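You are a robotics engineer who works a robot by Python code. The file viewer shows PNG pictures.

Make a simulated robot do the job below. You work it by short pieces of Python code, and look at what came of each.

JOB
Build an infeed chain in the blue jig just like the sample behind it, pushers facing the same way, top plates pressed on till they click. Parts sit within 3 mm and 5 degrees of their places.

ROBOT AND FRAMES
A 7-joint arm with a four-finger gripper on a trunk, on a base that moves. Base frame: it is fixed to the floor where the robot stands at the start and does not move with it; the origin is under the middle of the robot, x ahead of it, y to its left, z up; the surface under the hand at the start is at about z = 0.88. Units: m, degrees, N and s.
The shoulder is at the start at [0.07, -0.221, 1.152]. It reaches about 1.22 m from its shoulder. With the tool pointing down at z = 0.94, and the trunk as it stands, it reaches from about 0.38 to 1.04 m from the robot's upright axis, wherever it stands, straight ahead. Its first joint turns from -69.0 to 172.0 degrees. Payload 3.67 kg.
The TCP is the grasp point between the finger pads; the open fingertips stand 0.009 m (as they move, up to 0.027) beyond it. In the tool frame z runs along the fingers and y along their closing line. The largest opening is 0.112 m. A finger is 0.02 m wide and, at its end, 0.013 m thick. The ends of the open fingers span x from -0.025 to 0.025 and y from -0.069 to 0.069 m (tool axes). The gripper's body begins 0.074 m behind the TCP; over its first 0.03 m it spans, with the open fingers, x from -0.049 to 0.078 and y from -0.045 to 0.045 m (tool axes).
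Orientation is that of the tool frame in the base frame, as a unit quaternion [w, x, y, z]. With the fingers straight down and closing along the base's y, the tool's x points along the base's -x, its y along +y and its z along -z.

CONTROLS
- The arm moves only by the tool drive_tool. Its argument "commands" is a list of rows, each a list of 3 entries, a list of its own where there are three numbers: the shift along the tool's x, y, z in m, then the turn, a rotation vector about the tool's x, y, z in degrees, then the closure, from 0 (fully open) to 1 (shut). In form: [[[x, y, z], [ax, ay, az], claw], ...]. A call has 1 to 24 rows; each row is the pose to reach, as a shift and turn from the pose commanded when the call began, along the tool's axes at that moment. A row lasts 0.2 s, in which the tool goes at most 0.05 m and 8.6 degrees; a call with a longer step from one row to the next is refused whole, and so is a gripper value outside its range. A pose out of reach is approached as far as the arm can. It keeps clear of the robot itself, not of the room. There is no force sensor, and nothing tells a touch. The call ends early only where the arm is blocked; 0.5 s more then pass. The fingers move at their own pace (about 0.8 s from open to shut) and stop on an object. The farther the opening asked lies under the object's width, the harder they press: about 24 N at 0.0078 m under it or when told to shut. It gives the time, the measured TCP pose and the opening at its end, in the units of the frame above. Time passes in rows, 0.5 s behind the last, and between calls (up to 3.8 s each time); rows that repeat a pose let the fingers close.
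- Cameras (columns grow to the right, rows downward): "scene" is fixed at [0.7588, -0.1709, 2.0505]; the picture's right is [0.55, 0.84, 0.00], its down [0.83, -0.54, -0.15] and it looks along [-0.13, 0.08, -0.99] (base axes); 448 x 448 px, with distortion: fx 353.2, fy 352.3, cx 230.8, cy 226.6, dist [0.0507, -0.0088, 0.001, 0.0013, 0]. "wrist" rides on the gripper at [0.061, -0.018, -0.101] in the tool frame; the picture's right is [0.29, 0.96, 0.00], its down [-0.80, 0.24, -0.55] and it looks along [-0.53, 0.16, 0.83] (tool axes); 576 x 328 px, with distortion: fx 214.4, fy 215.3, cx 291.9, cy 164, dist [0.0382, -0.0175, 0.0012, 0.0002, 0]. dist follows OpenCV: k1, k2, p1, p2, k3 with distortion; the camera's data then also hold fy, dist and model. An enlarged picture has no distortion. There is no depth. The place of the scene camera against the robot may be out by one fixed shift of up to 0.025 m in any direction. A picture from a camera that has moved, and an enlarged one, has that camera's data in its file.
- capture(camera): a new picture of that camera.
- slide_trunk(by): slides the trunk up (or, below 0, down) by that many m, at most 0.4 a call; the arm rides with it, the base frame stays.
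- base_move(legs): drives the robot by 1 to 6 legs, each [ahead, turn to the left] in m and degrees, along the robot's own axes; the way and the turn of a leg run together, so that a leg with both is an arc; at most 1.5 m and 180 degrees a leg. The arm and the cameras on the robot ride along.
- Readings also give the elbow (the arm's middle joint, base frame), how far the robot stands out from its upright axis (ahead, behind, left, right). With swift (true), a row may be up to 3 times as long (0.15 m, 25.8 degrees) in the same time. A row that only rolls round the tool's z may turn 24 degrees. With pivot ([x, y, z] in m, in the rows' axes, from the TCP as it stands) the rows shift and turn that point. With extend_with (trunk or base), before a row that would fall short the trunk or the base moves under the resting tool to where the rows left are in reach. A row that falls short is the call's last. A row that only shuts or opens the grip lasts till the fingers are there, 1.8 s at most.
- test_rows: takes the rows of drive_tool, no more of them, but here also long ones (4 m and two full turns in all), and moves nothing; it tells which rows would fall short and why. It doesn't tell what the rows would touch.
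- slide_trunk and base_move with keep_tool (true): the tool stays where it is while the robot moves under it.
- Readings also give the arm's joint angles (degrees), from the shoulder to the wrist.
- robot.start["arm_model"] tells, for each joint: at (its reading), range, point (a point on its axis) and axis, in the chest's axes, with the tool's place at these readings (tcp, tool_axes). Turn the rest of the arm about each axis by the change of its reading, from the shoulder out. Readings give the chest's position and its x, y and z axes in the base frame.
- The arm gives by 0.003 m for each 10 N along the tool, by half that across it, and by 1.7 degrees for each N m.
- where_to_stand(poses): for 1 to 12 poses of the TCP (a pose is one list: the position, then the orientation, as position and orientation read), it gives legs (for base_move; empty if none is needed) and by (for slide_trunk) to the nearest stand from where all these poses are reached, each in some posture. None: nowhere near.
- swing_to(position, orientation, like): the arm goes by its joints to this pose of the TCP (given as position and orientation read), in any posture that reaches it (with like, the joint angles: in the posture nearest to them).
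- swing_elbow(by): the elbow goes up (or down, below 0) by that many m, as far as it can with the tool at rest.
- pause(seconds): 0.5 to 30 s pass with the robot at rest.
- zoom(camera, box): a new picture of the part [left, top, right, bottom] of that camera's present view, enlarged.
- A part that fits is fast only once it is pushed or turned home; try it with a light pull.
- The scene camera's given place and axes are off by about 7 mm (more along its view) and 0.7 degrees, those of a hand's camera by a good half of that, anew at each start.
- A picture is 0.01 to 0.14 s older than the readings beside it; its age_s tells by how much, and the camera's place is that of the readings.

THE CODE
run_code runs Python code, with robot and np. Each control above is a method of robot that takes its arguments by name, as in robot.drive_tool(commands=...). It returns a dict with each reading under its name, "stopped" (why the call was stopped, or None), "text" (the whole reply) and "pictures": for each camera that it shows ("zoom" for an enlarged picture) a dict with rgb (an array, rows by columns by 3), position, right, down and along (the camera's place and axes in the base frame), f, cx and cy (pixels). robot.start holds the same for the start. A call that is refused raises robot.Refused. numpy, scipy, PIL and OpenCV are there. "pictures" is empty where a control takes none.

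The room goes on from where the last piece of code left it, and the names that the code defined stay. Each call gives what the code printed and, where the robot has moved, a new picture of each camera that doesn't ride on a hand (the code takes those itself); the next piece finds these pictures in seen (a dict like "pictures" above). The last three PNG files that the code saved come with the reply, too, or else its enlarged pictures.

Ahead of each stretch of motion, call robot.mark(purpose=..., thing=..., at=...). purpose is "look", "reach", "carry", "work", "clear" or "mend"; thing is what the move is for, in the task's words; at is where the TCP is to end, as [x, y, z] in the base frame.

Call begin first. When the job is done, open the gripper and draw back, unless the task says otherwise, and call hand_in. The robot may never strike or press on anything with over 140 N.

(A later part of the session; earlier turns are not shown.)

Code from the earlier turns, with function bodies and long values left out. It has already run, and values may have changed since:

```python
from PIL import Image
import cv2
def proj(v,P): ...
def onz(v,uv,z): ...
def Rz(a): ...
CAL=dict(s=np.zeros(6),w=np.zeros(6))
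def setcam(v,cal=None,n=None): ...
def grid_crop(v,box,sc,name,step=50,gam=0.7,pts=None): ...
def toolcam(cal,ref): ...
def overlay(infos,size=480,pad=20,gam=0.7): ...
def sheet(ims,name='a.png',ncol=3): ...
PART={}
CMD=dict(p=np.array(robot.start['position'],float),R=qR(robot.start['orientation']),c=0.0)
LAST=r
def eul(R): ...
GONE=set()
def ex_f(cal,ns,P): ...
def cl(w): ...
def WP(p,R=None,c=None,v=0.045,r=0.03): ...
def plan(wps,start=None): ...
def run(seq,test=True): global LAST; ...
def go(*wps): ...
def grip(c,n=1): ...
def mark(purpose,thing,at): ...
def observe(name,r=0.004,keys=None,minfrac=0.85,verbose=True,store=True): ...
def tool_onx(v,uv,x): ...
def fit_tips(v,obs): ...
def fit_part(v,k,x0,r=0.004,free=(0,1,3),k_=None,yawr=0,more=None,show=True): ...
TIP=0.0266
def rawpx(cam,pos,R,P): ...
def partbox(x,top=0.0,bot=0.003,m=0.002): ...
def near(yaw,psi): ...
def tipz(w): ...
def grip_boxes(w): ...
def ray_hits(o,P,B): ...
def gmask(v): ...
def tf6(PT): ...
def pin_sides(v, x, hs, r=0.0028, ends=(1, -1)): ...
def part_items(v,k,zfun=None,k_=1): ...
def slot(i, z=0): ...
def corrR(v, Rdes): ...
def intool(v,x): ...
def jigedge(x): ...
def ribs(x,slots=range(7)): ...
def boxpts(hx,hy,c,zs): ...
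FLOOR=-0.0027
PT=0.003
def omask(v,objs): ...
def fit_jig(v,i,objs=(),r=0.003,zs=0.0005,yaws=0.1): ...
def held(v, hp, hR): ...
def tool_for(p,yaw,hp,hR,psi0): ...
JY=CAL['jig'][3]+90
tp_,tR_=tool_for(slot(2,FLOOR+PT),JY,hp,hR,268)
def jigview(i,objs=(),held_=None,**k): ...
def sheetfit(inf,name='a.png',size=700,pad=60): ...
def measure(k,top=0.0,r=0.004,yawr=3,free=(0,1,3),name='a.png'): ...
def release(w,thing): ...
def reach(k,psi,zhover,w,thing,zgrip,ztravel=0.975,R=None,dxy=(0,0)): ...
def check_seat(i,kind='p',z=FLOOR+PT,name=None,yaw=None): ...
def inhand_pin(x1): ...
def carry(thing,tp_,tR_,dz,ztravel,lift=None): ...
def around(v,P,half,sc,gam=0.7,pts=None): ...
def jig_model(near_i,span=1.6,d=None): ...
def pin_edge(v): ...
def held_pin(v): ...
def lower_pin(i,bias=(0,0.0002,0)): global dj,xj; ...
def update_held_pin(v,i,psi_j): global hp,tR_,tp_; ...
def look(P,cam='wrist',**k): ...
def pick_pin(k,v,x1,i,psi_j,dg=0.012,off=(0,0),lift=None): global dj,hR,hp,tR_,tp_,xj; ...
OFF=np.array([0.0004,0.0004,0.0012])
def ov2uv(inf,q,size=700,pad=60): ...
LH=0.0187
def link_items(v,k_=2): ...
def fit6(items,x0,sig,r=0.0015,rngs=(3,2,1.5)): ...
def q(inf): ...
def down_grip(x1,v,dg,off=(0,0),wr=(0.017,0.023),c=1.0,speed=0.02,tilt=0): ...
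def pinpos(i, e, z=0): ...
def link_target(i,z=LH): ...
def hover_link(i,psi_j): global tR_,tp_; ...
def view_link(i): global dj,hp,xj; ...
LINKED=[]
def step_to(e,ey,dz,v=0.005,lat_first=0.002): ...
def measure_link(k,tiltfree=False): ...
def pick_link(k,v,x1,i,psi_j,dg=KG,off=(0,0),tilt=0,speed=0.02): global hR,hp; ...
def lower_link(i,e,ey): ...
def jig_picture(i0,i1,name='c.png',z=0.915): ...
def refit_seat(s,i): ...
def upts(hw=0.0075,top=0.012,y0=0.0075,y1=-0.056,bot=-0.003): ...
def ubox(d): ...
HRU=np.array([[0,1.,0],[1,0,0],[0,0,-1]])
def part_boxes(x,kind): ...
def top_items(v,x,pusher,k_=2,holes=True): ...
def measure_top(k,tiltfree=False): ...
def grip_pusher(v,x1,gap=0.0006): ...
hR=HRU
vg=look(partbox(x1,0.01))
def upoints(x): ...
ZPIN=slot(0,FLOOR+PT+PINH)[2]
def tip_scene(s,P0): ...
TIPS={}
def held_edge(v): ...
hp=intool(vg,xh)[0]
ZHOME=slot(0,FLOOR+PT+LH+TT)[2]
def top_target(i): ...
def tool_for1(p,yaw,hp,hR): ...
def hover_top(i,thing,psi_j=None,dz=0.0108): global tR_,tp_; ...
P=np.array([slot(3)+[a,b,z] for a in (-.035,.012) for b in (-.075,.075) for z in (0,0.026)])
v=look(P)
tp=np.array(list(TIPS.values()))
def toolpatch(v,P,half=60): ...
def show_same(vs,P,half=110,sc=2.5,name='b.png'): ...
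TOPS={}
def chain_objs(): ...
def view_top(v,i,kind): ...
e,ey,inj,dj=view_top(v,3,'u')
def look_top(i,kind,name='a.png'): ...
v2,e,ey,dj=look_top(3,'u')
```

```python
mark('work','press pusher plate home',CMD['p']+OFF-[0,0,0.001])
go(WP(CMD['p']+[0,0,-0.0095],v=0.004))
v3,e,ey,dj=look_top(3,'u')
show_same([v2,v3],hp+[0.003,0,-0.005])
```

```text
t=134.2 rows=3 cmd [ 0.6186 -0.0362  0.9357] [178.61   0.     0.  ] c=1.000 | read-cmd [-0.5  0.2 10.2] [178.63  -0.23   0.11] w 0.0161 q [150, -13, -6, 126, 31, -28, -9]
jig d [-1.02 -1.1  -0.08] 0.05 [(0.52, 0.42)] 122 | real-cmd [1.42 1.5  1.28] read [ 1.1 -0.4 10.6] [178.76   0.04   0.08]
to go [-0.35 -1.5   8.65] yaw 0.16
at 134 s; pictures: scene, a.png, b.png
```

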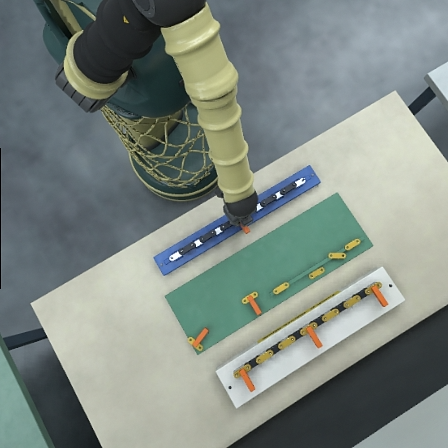

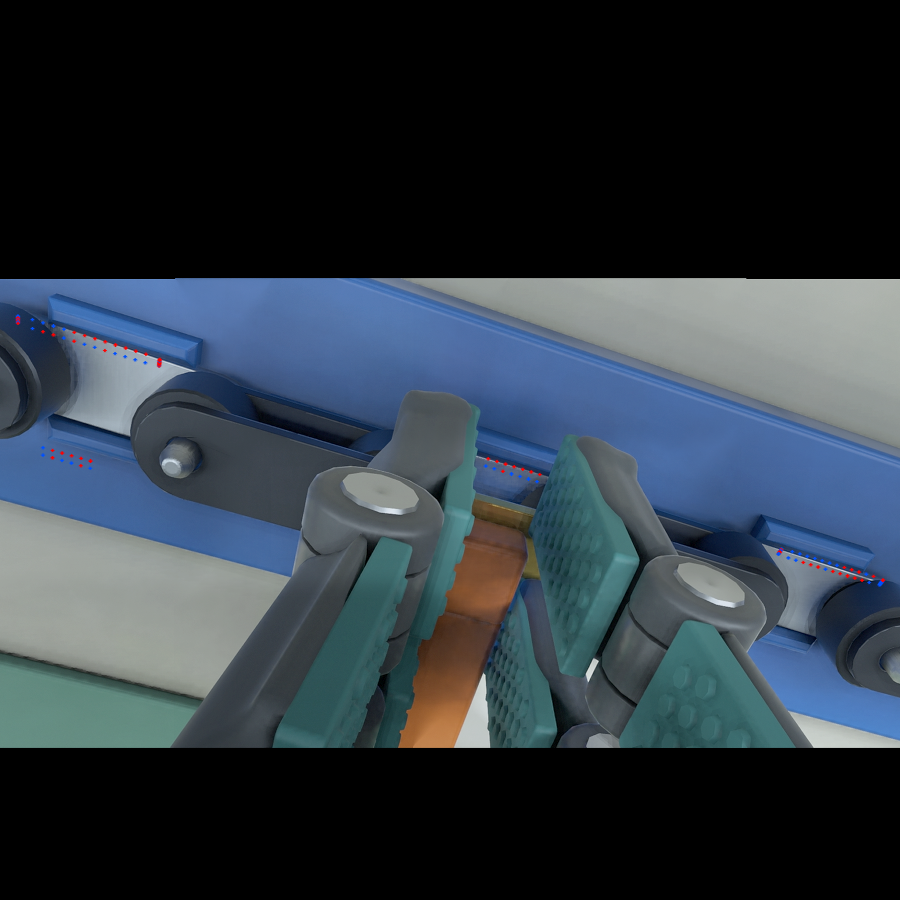

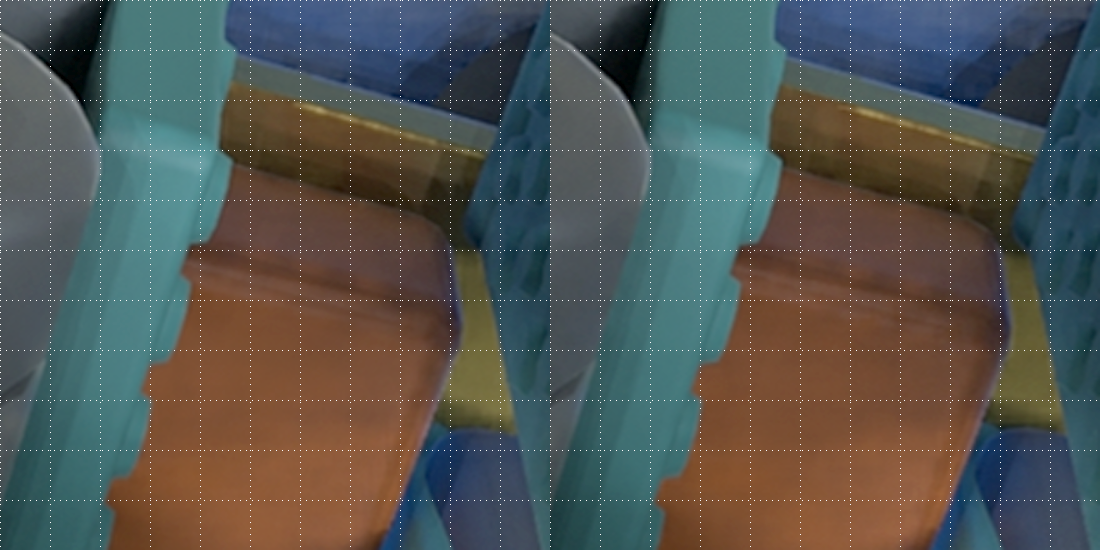

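```python
def relocate(v,i,kind,z0=None,zr=0.002,extra=()):
    # find the real tool pose of this view from the jig's marks
    if z0 is not None: v['n'][2]=z0-v['tp'][2]; setcam(v)
    best=None; zb=v['n'][2]
    for dz in np.arange(-zr,zr+1e-5,0.001):
        v['n'][2]=zb+dz; setcam(v); objs=chain_objs()+([(held(v,hp,hR),kind)] if kind else [])+list(extra)
        xj,inj,dj=fit_jig(v,i,objs,zs=0.002,r=0.002); sc=inj[0]['frac']-inj[0]['rms']*0.5
        if best is None or sc>best[0]: best=(sc,v['n'][:3]-dj[:3],inj)
    v['n'][:3]=best[1]; setcam(v); print('real tool',v['TP'],'-cmd',np.round((v['TP']-v['cmd'])*1e3,2),q(best[2]),len(best[2][0]['uv'])); return best[2]
for v_ in (v2,v3):
    inj=relocate(v_,3,'u',z0=v_['tp'][2]); print('plate top above home',(held(v_,hp,hR)[2]-ZHOME)*1e3)
sheetfit(inj,'a.png',1000,30)
```

```text
real tool [ 0.6191 -0.0362  0.9474] -cmd [0.53 0.01 2.2 ] [(0.87, 0.29)] 134
plate top above home 1.7713019174987465
real tool [ 0.6192 -0.0361  0.947 ] -cmd [ 0.66  0.08 11.32] [(0.78, 0.31)] 134
plate top above home 1.388831081140851
at 134 s; pictures: a.png
```

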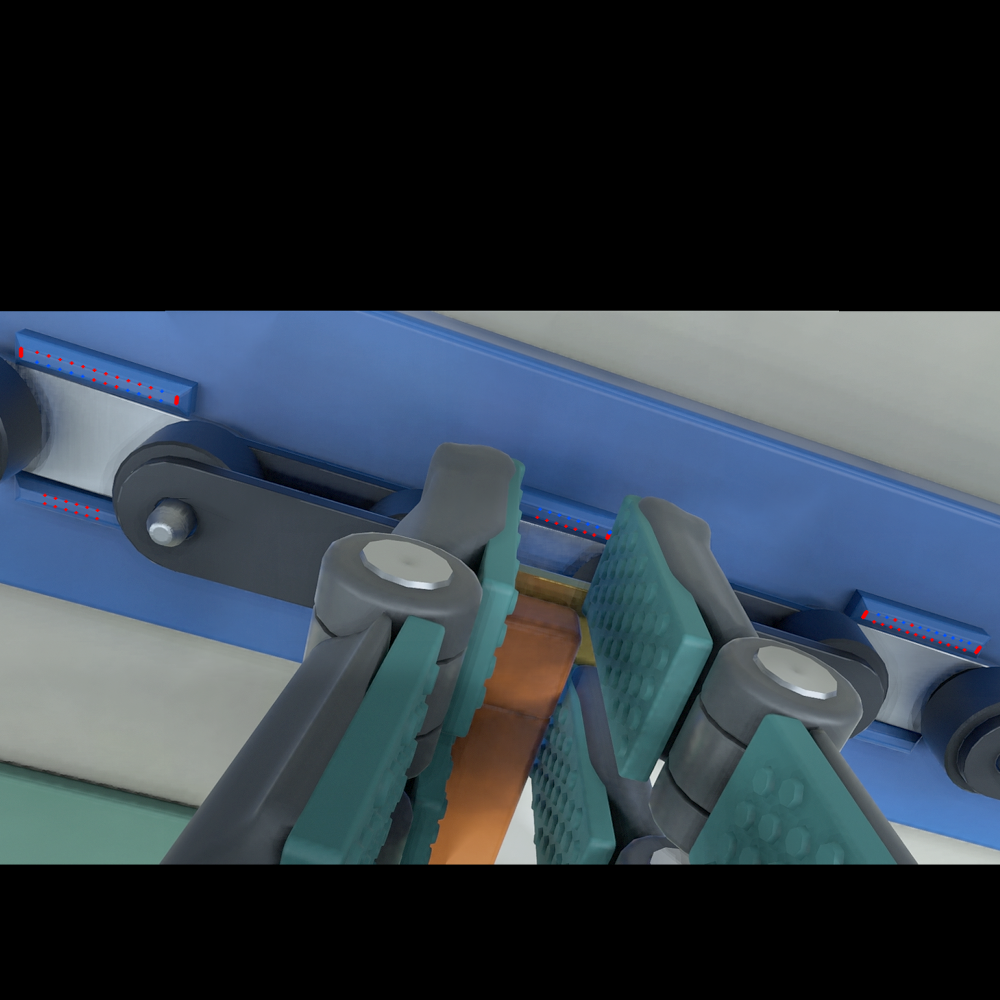

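```python
mark('work','light pull on pusher plate',[CMD['p'][0],CMD['p'][1],0.950])
go(WP([CMD['p'][0],CMD['p'][1],0.9495],v=0.005))
v4,e,ey,dj=look_top(3,'u')
inj=relocate(v4,3,'u',z0=v4['tp'][2])
show_same([v3,v4],hp+[0.012,-0.012,0.005],half=330,sc=1.3)
```

```text
t=135.2 rows=3 cmd [ 0.6186 -0.0362  0.9495] [178.61   0.     0.  ] c=1.000 | read-cmd [ 1.2  0.9 -1.6] [178.74   0.34   0.12] w 0.0161 q [151, -13, -6, 126, 30, -29, -9]
jig d [ 0.31  1.95 -0.26] -0.12 [(0.63, 0.35)] 134 | real-cmd [ 0.09 -1.55  1.46] read [ 0.9 -0.6 -0.7] [178.72   0.26  -0.05]
to go [ 1.08  1.48 -5.34] yaw 0.19
real tool [ 0.6194 -0.0362  0.9491] -cmd [ 0.87 -0.05 -0.41] [(0.83, 0.35)] 134
at 135 s; pictures: scene, a.png, b.png
```

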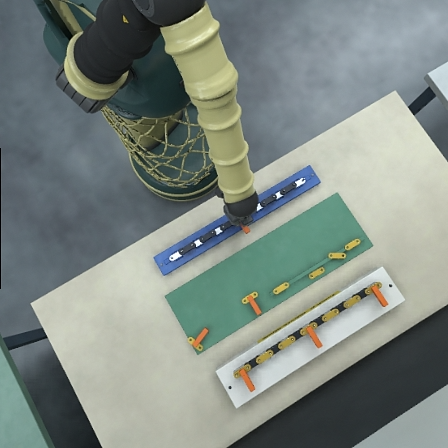

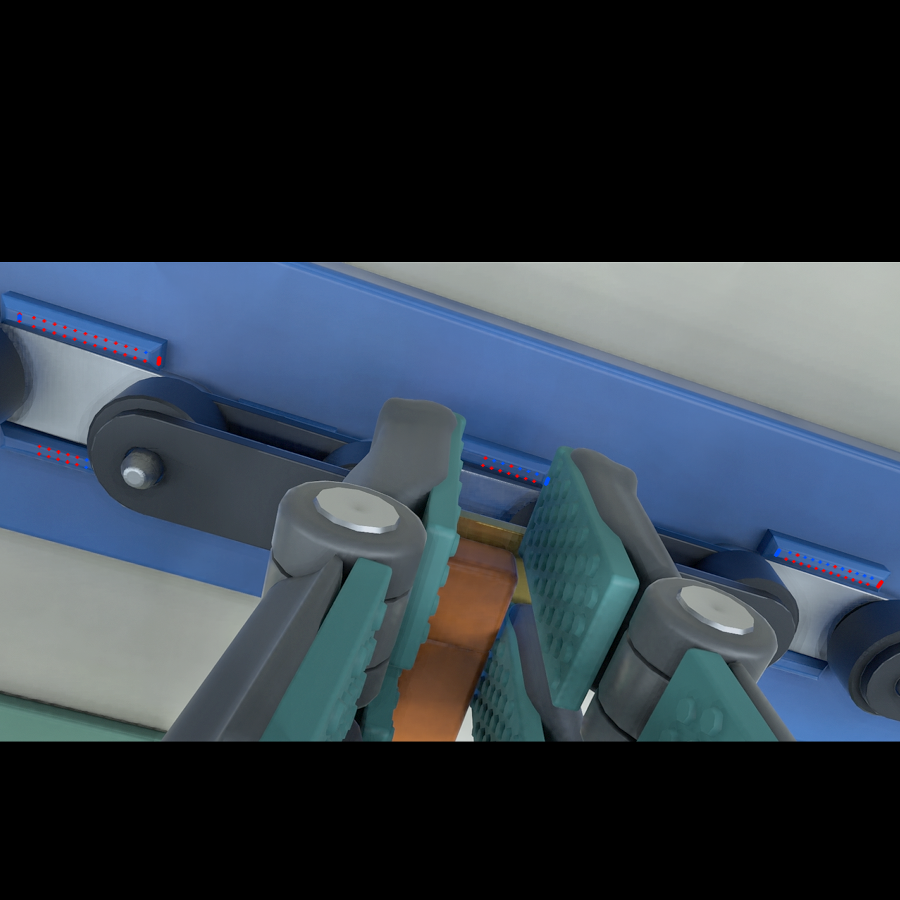

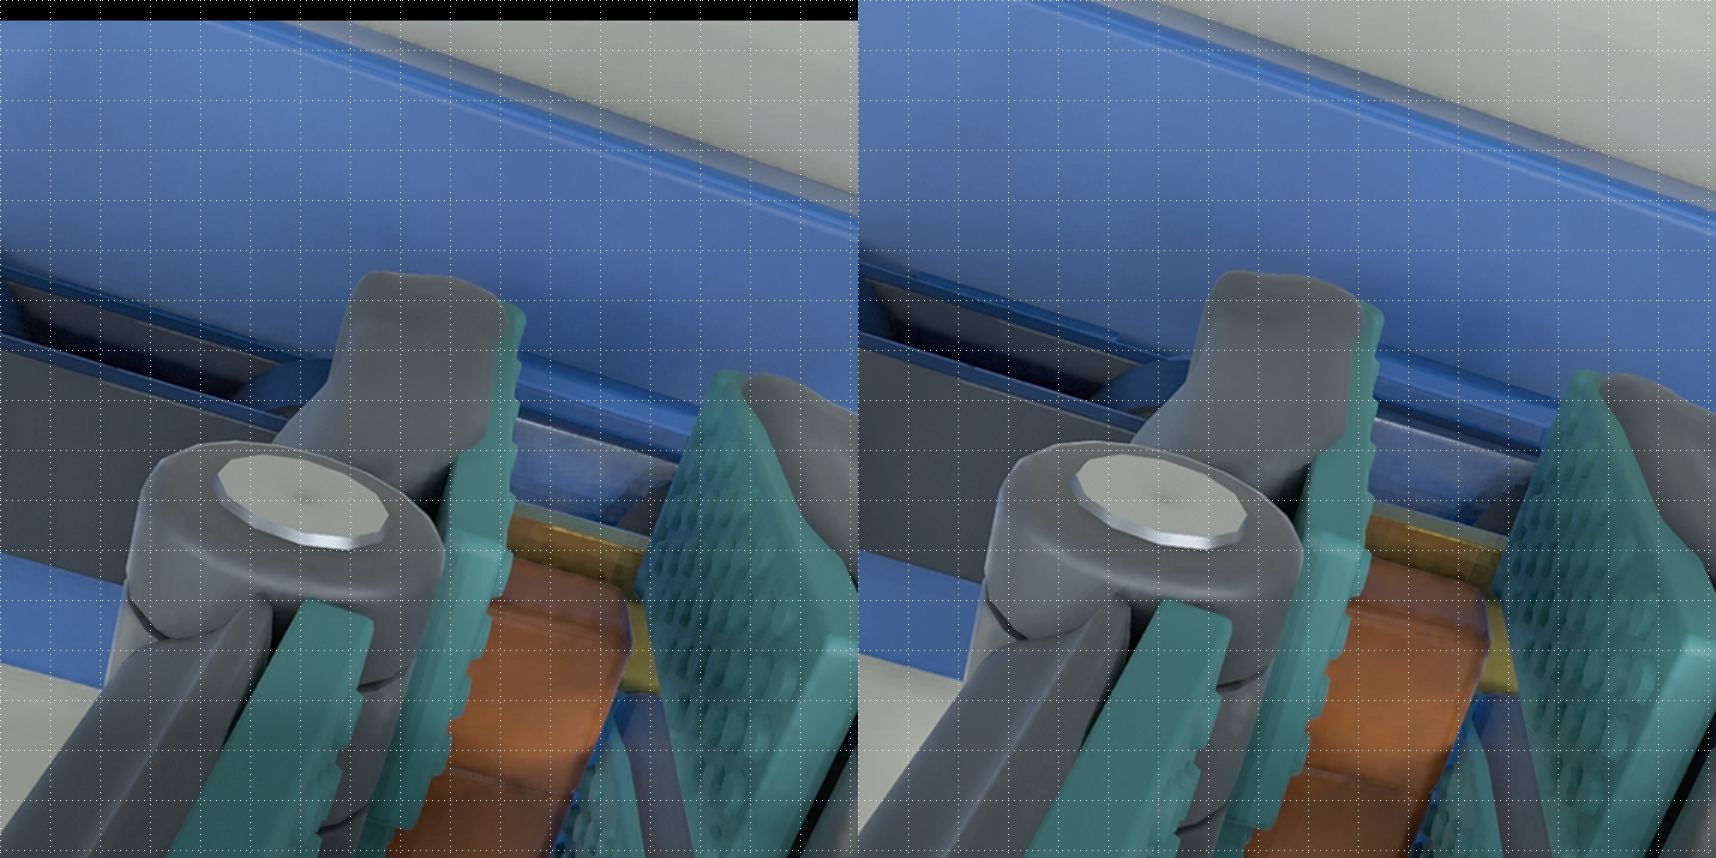

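```python
show_same([v3,v4],hp+[0.013,0.003,0.018],half=110,sc=3.5,name='b.png')
mark('work','set chain back in its seat',[CMD['p'][0],CMD['p'][1],0.947])
go(WP([CMD['p'][0],CMD['p'][1],0.9452],v=0.005))
TOPS[3]='u'
release(0.028,'pusher plate')
x=PART['u1'];psi=x[3]+90
reach('u1',psi,x[2]+0.021+TIP,0.052,'pusher plate',x[2]+0.0007+TIP,ztravel=0.975)
v,x1,inf=measure_top('u1')
s=jig_picture(0,6)
```

```text
t=135.6 rows=1 cmd [ 0.6186 -0.0362  0.9452] [178.61   0.     0.  ] c=1.000 | read-cmd [-0.6  0.3 -0.2] [178.74   0.11   0.  ] w 0.0161 q [151, -13, -6, 127, 31, -28, -9]
t=136.2 rows=1 cmd [ 0.6186 -0.0362  0.9452] [178.61   0.     0.  ] c=0.750 | read-cmd [-0.8  0.5  0.3] [178.74   0.12  -0.11] w 0.0279 q [151, -13, -5, 127, 31, -28, -9]
t=140.2 rows=17 cmd [ 0.8747 -0.3637  0.935 ] [288.45   0.     0.  ] c=0.536 | read-cmd [-0.2 -0.4 -0.5] [288.55  -0.12  -0.23] w 0.0515 q [140, 33, -8, 89, -26, -47, -103]
u1 at [  0.8748  -0.3625   0.8891 198.378    0.      -0.    ] d [-0.29  0.85  0.48] [-0.07 -0.   -0.  ] [(0.72, 0.32), (0.76, 0.36)] read [ 1.5 -0.9  0.3] [288.38  -0.11  -0.21] w 0.0515
at 140 s; pictures: scene, b.png, a.png, c.png
```

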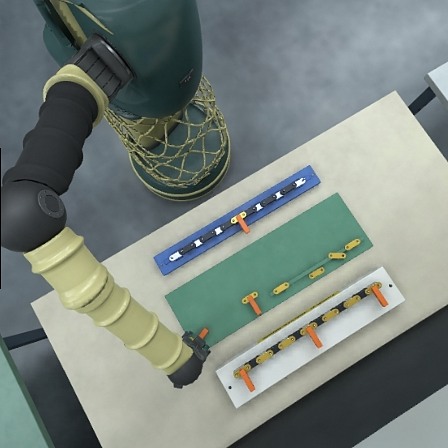

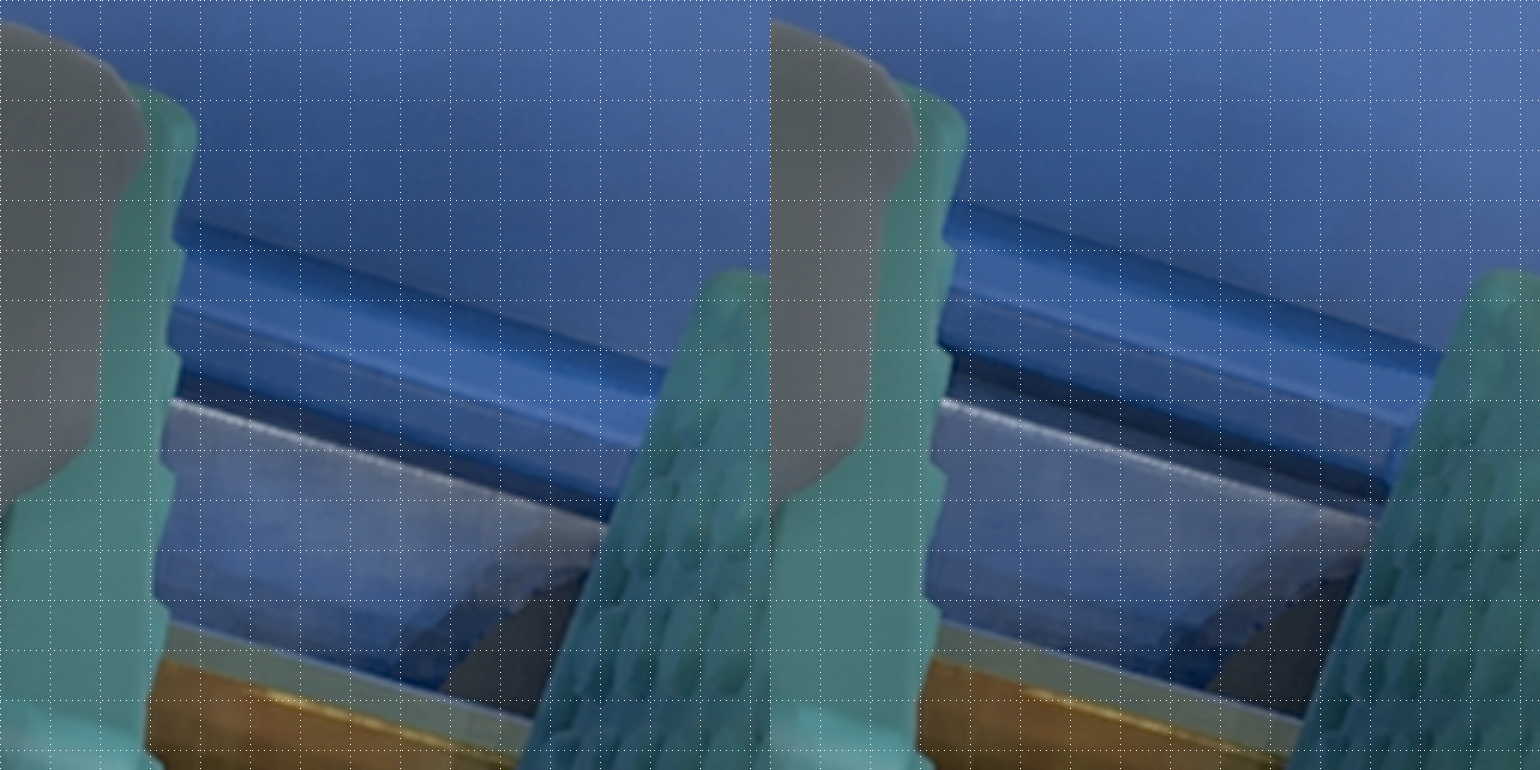

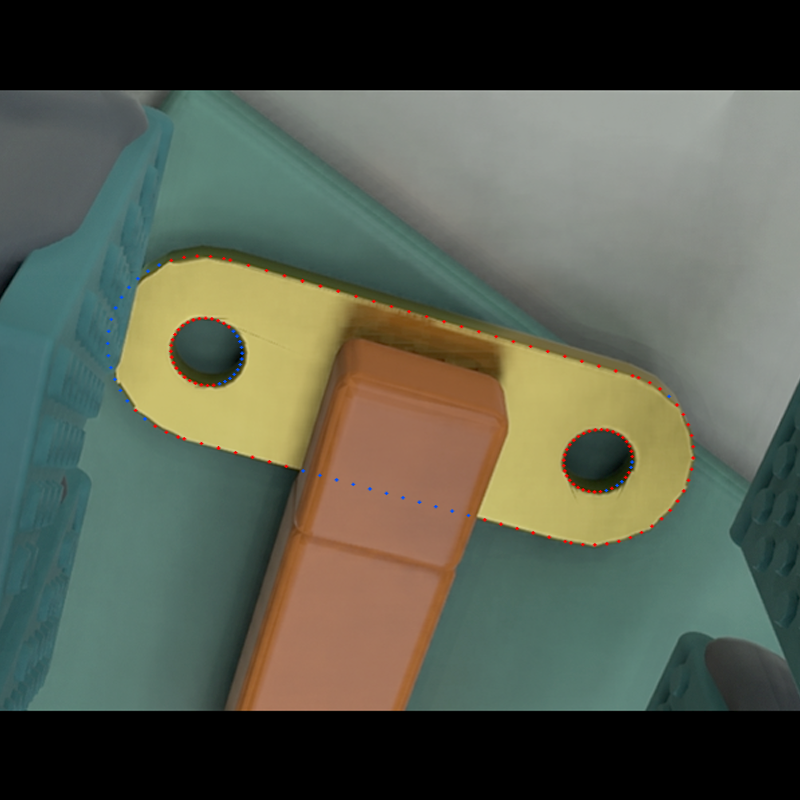

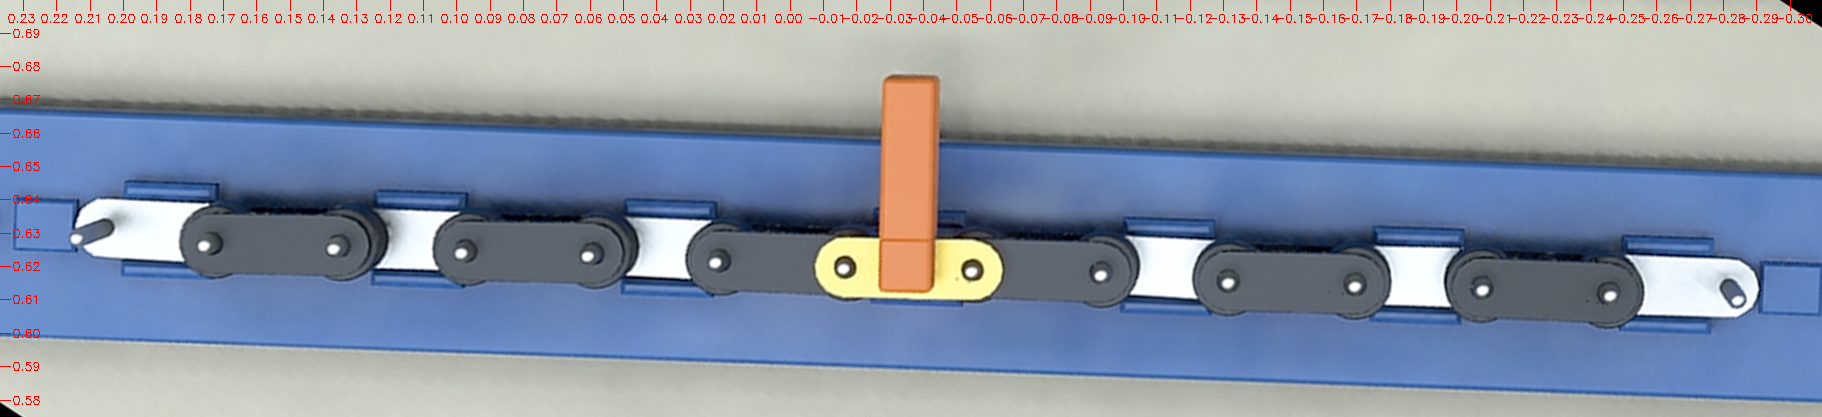

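```python
def refresh_tips(s,seats):
    for i in seats:
        for e_ in (-1,1):
            r=tip_scene(s,TIPS[i,e_])
            if r is not None:
                d=(r[0]-TIPS[i,e_])[:2]*1e3; print((i,e_),np.round(d,2),end=' ')
                if np.abs(d).max()<1.2: TIPS[i,e_]=r[0]
    print()
refresh_tips(s,range(7))
grip_pusher(v,x1)
hp=np.array([0,0,TIP+0.0006]);hR=HRU
vg2=look(partbox(x1,0.01));vg2['w']=LAST['grip_width']
xh,inf=held_edge(vg2)
show_same([vg,vg2],np.array([-0.00054,0,0.0272])+[0.003,0,-0.005])
```

```text
(0, -1) [-0.    0.01] (0, 1) [0.02 0.02] (1, -1) [-0.02  0.02] (1, 1) [-0.05  0.39] (2, -1) [ 0.03 -0.02] (2, 1) [ 0.13 -0.09] (3, -1) [-0.29  0.31] (3, 1) [-0.13  0.3 ] (4, -1) [ 0.01 -0.16] (4, 1) [-0.01 -0.16] (5, -1) [ 0. -0.] (5, 1) [-0. -0.] (6, -1) [-0.   -0.01] (6, 1) [0.01 0.  ] 
t=141.1 rows=3 cmd [ 0.8744 -0.3629  0.9151] [288.45   0.     0.  ] c=0.759 | read-cmd [0.3 0.6 1.9] [288.55  -0.12  -0.23] w 0.0272 q [138, 33, -8, 89, -26, -46, -102]
t=141.8 rows=1 cmd [ 0.8744 -0.3629  0.9151] [288.45   0.     0.  ] c=1.000 | read-cmd [-0.2  0.8 -0.7] [288.55  -0.07   0.09] w 0.0159 q [138, 33, -8, 89, -26, -46, -102]
in hand [ 1.  -0.  27.2] yaw -0.03 [(0.54, 0.21)]
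at 142 s; pictures: scene, b.png
```

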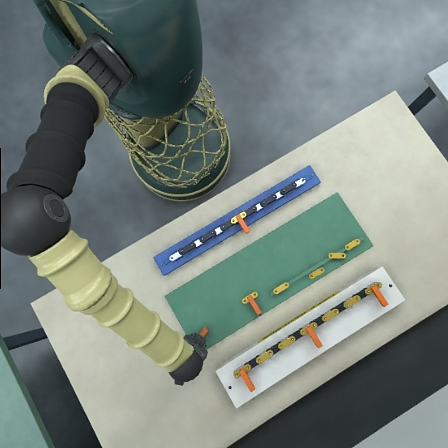

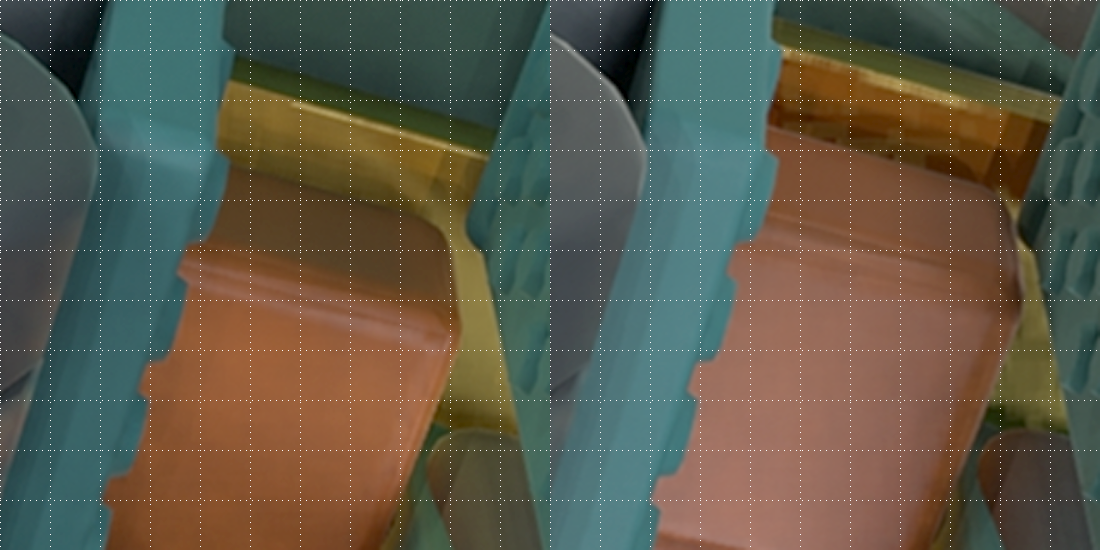

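```python
hp=intool(vg2,xh)[0];GONE.add('u1')
hover_top(0,'pusher plate')
def look_top(i,kind,name='a.png',z0=None):
    if abs(CMD['R'][0,0])>0.5: P=np.array([slot(i)+[a,b,z] for a in (-.02,.012) for b in (-.085 if i>0 else -0.05,.085 if i<6 else 0.05) for z in (0,0.026)])
    else:
        s=np.sign(CMD['R'][1,0]); P=np.array([slot(i)+[a,b,z] for a in (-.016,.016) for b in (s*.085,-s*0.03) for z in (0,0.026)])
    v=look(P);v['w']=LAST['grip_width']; inj=relocate(v,i,kind,z0=z0 or v['tp'][2],zr=0.001)
    xh=held(v,hp,hR); c,yaw=top_target(i); e=c-xh[:3]; ey=(yaw-xh[3]+90)%180-90
    print('to go',np.round(e*1e3,2),'yaw',round(ey,2),'tilt',np.round(eul(v['TR'])[1:],2))
    im=overlay(inj+[dict(v=v,uv=proj(v,[TIPS[k] for k in TIPS if abs(k[0]-i)<=1]),good=np.zeros(sum(abs(k[0]-i)<=1 for k in TIPS),bool))],1000,pad=30); Image.fromarray(im[150:850] if abs(CMD['R'][0,0])>0.5 else im).save(name)
    return v,e,ey
v,e,ey=look_top(0,'u')
show_same([vg2,v],hp+[0.003,0,-0.005])
```

```text
t=146.1 rows=18 cmd [ 0.6122 -0.2649  0.9552] [177.95   0.     0.  ] c=1.000 | read-cmd [0.4 1.  0.6] [178.05  -0.23   0.23] w 0.0159 q [153, 4, -26, 130, 19, -25, -24]
real tool [ 0.6118 -0.264   0.9566] -cmd [-0.42  0.92  1.42] [(0.8, 0.28)] 117
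to go [  0.77  -0.52 -11.02] yaw -0.08 tilt [-0.1  0. ]
at 146 s; pictures: scene, a.png, b.png
```

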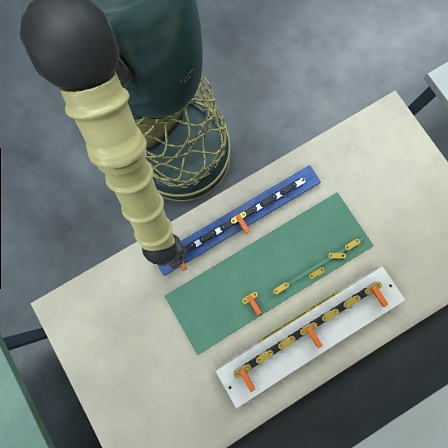

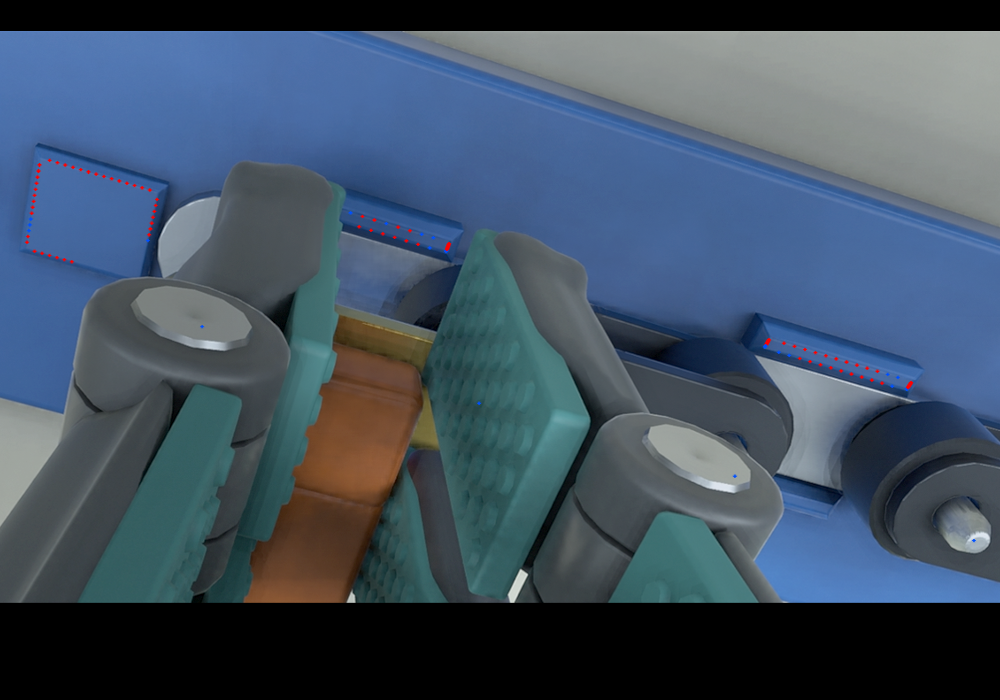

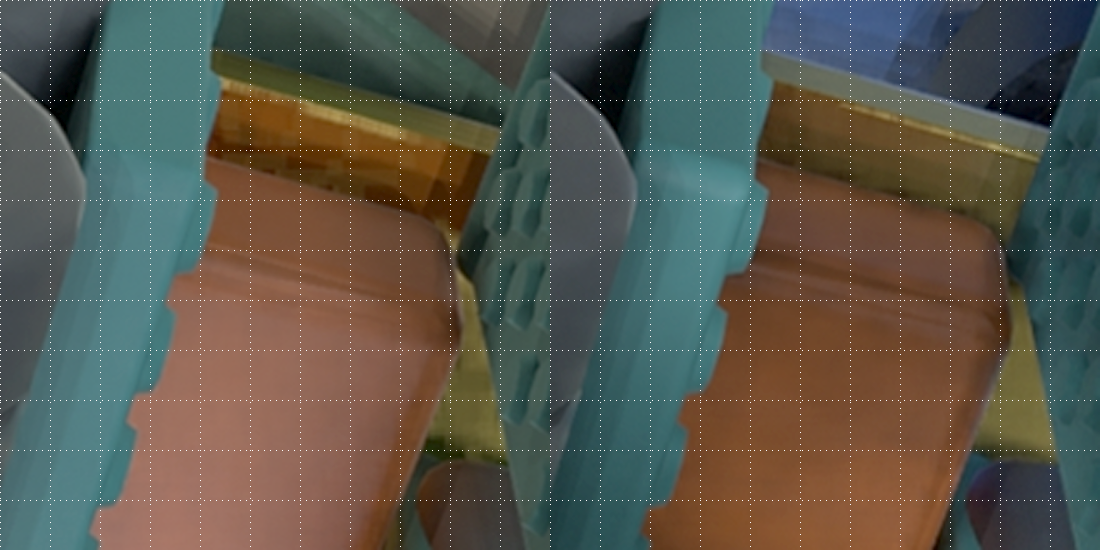

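```python
def put_on(i,kind,e,ey,thing):
    mark('carry',thing,CMD['p']+OFF+e); step_to(e,ey if abs(ey)>0.4 else 0,-e[2],v=0.004)
    return look_top(i,kind)
def press(i,kind,v,thing,depth=0.0095):
    mark('work','press %s home'%thing,v['TP']-[0,0,0.001]); z=v['TP'][2]
    go(WP([CMD['p'][0],CMD['p'][1],z-0.0017-depth],v=0.004)); return look_top(i,kind)
def pull(i,kind,v,thing,up=0.0025):
    mark('work','light pull on %s'%thing,v['TP']+[0,0,up]); go(WP([CMD['p'][0],CMD['p'][1],v['TP'][2]+up],v=0.006)); return look_top(i,kind)
v2,e,ey=put_on(0,'u',e,ey,'pusher plate')
assert e[2]>-0.003
v3,e,ey=press(0,'u',v2,'pusher plate')
v4,e,ey=pull(0,'u',v3,'pusher plate')
show_same([v2,v3,v4],hp+[0.013,-0.008,0.018],half=170,sc=1.9,name='b.png')
```

```text
t=146.9 rows=3 cmd [ 0.613  -0.2654  0.9442] [177.95   0.     0.  ] c=1.000 | read-cmd [-0.5  1.   2.6] [178.05  -0.12   0.11] w 0.0159 q [152, 5, -25, 130, 19, -24, -24]
real tool [ 0.6135 -0.2643  0.9465] -cmd [0.44 1.16 2.29] [(0.87, 0.3)] 101
to go [-0.73 -0.24 -0.87] yaw -0.08 tilt [ 0.18 -0.  ]
t=147.6 rows=3 cmd [ 0.613  -0.2654  0.9353] [177.95   0.     0.  ] c=1.000 | read-cmd [-0.4  1.1 11.1] [178.05  -0.23   0.23] w 0.0159 q [152, 5, -25, 130, 19, -24, -24]
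real tool [ 0.6129 -0.2647  0.9473] -cmd [-0.1   0.69 11.98] [(0.85, 0.27)] 102
to go [-0.37  0.31 -1.64] yaw -0.11 tilt [-0.21  0.16]
t=148.7 rows=3 cmd [ 0.613  -0.2654  0.9498] [177.95   0.     0.  ] c=1.000 | read-cmd [-1.4  0.9  1.2] [178.05  -0.12   0.23] w 0.0159 q [152, 4, -25, 130, 19, -24, -24]
real tool [ 0.6131 -0.2651  0.951 ] -cmd [0.11 0.36 1.21] [(0.9, 0.32)] 115
to go [-0.47  0.61 -5.35] yaw -0.06 tilt [0.02 0.11]
at 149 s; pictures: scene, a.png, b.png
```

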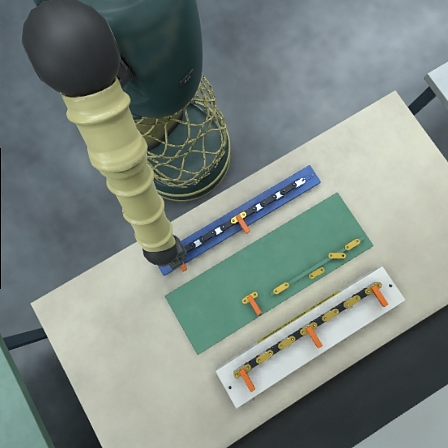

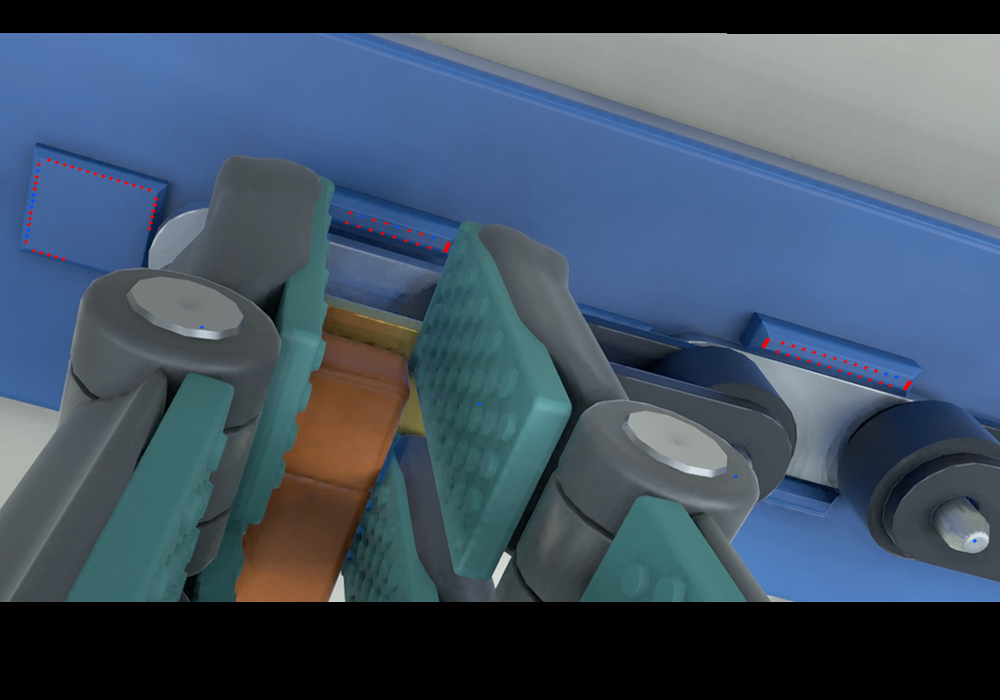

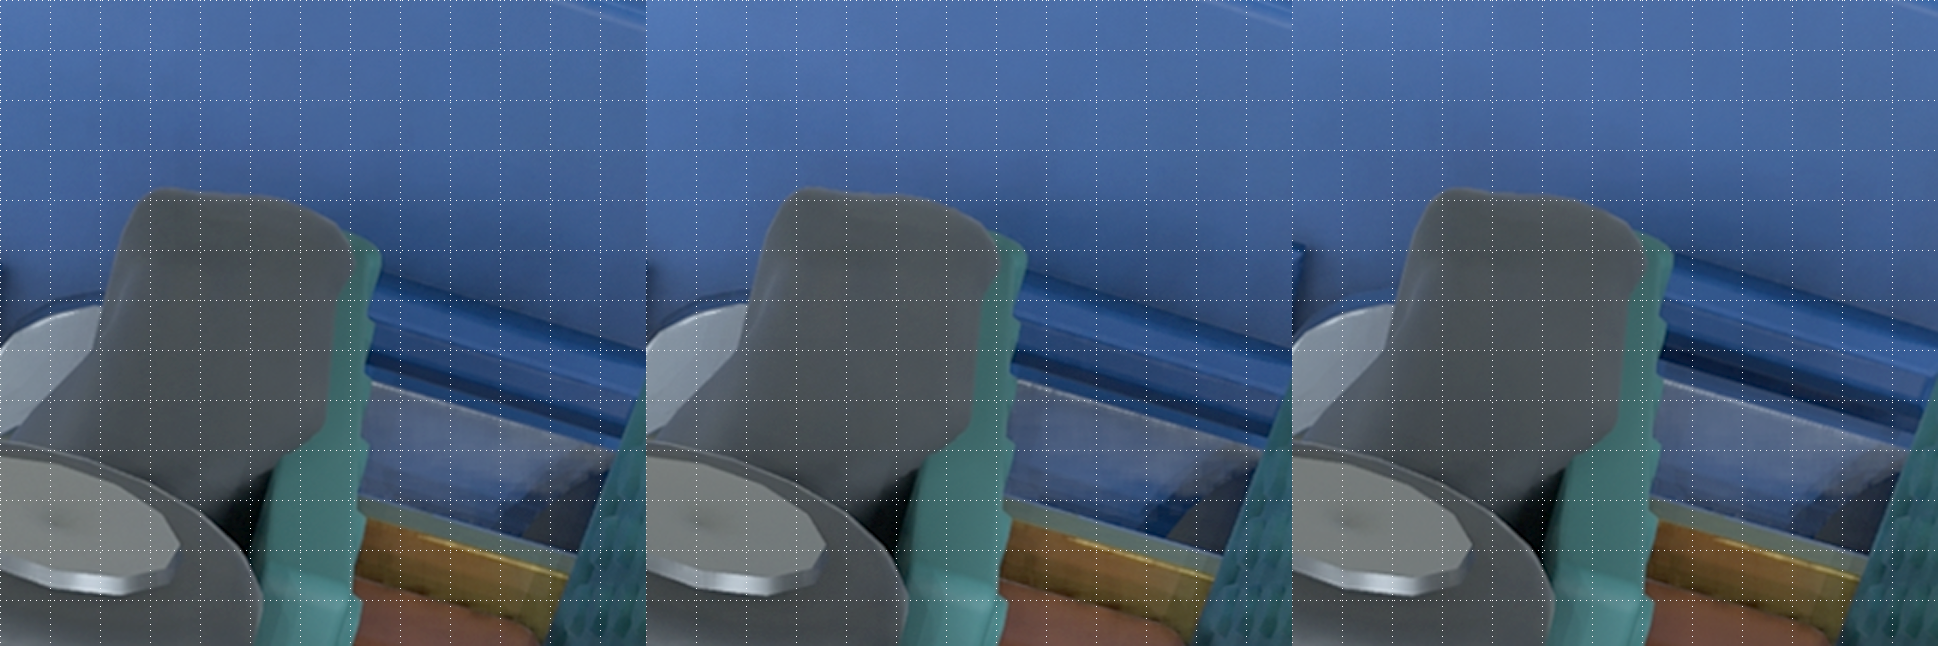

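```python
def set_back(i,kind,v3,dxy=(0,0)):
    mark('work','set chain back in its seat',v3['TP']); go(WP([CMD['p'][0]+dxy[0],CMD['p'][1]+dxy[1],v3['TP'][2]-0.0022],v=0.004)); 
    v5,e,ey=look_top(i,kind); print('height against pressed pose',(v5['TP'][2]-v3['TP'][2])*1e3); return v5
v5=set_back(0,'u',v3,(0,0.0002))
show_same([v3,v5],hp+[0.013,-0.008,0.018],half=220,sc=1.5,name='b.png')
```

```text
t=149.4 rows=2 cmd [ 0.613  -0.2652  0.9451] [177.95   0.     0.  ] c=1.000 | read-cmd [-0.4  0.5  1.7] [178.05  -0.12   0.11] w 0.0159 q [152, 5, -25, 130, 19, -24, -24]
real tool [ 0.6136 -0.2641  0.9464] -cmd [0.6  1.16 1.34] [(0.87, 0.29)] 102
to go [-0.93 -0.45 -0.79] yaw -0.03 tilt [ 0.09 -0.02]
height against pressed pose -0.8580502499762055
at 149 s; pictures: scene, a.png, b.png
```

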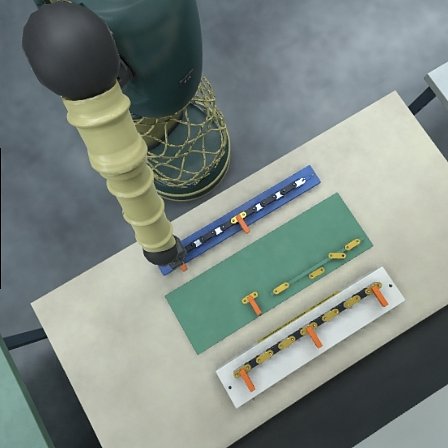

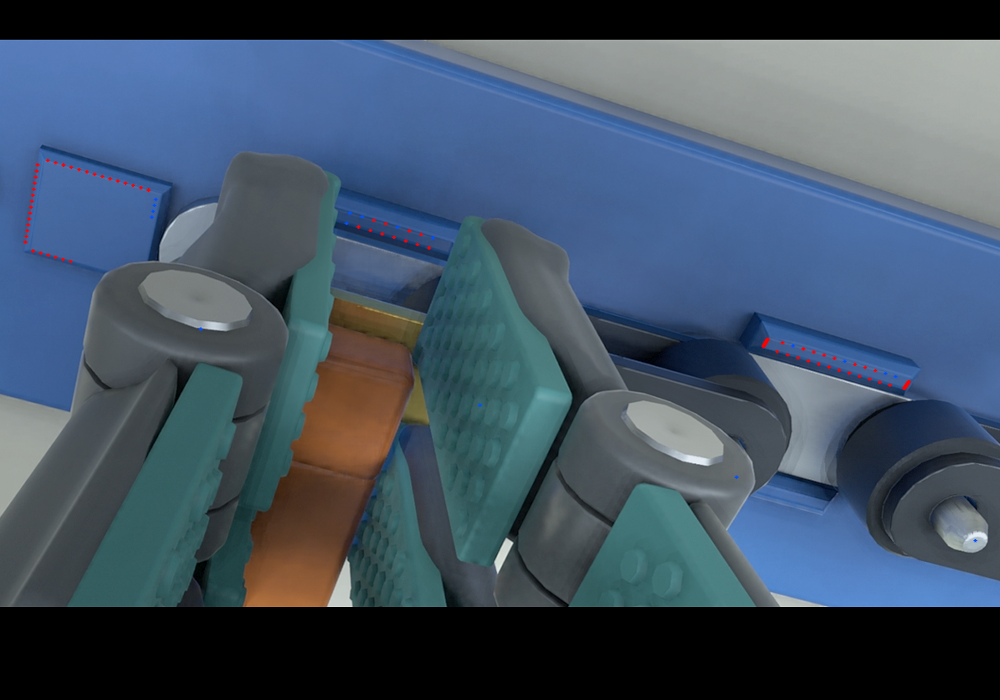

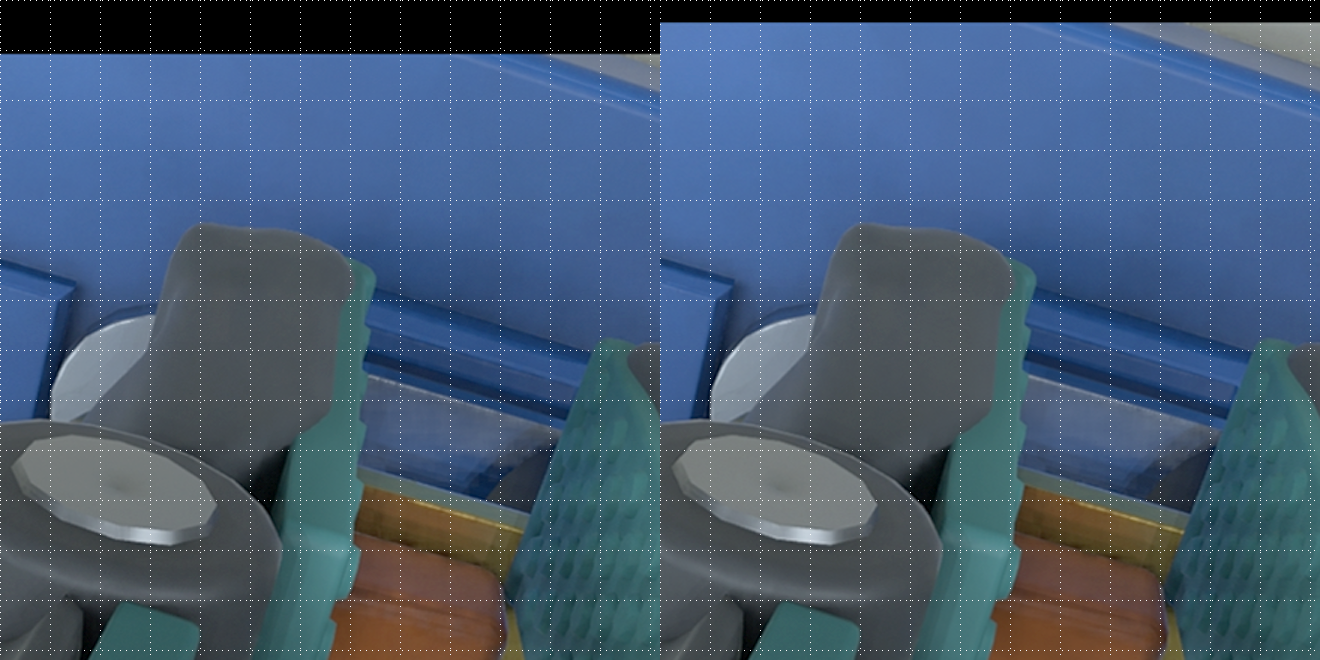

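```python
TOPS[0]='u'
release(0.028,'pusher plate')
x=PART['u3'];psi=x[3]+90
reach('u3',psi,x[2]+0.021+TIP,0.052,'pusher plate',x[2]+0.0007+TIP,ztravel=0.972)
v,x1,inf=measure_top('u3')
s=jig_picture(0,6); refresh_tips(s,(5,6))
```

```text
t=150.0 rows=1 cmd [ 0.613  -0.2652  0.9451] [177.95   0.     0.  ] c=0.750 | read-cmd [-0.1  0.4  2.1] [178.05  -0.12   0.11] w 0.0272 q [152, 5, -25, 130, 19, -24, -24]
t=152.5 rows=10 cmd [ 0.8509 -0.145   0.935 ] [178.   0.   0.] c=0.536 | read-cmd [0.  0.8 0.1] [177.94   0.23   0.  ] w 0.0524 q [134, -2, -19, 96, 23, -43, -11]
u3 at [ 0.8505 -0.1446  0.8889 87.9271  0.     -0.    ] d [-0.79  0.03  0.25] [-0.07  0.   -0.  ] [(0.8, 0.22), (1.0, 0.16)] read [1.2 1.5 0.4] [177.93   0.14  -0.05] w 0.0524
(5, -1) [-0.   -0.01] (5, 1) [ 0.   -0.01] (6, -1) [-0.  0.] (6, 1) [-0.   -0.01]
at 152 s; pictures: scene, a.png, c.png
```

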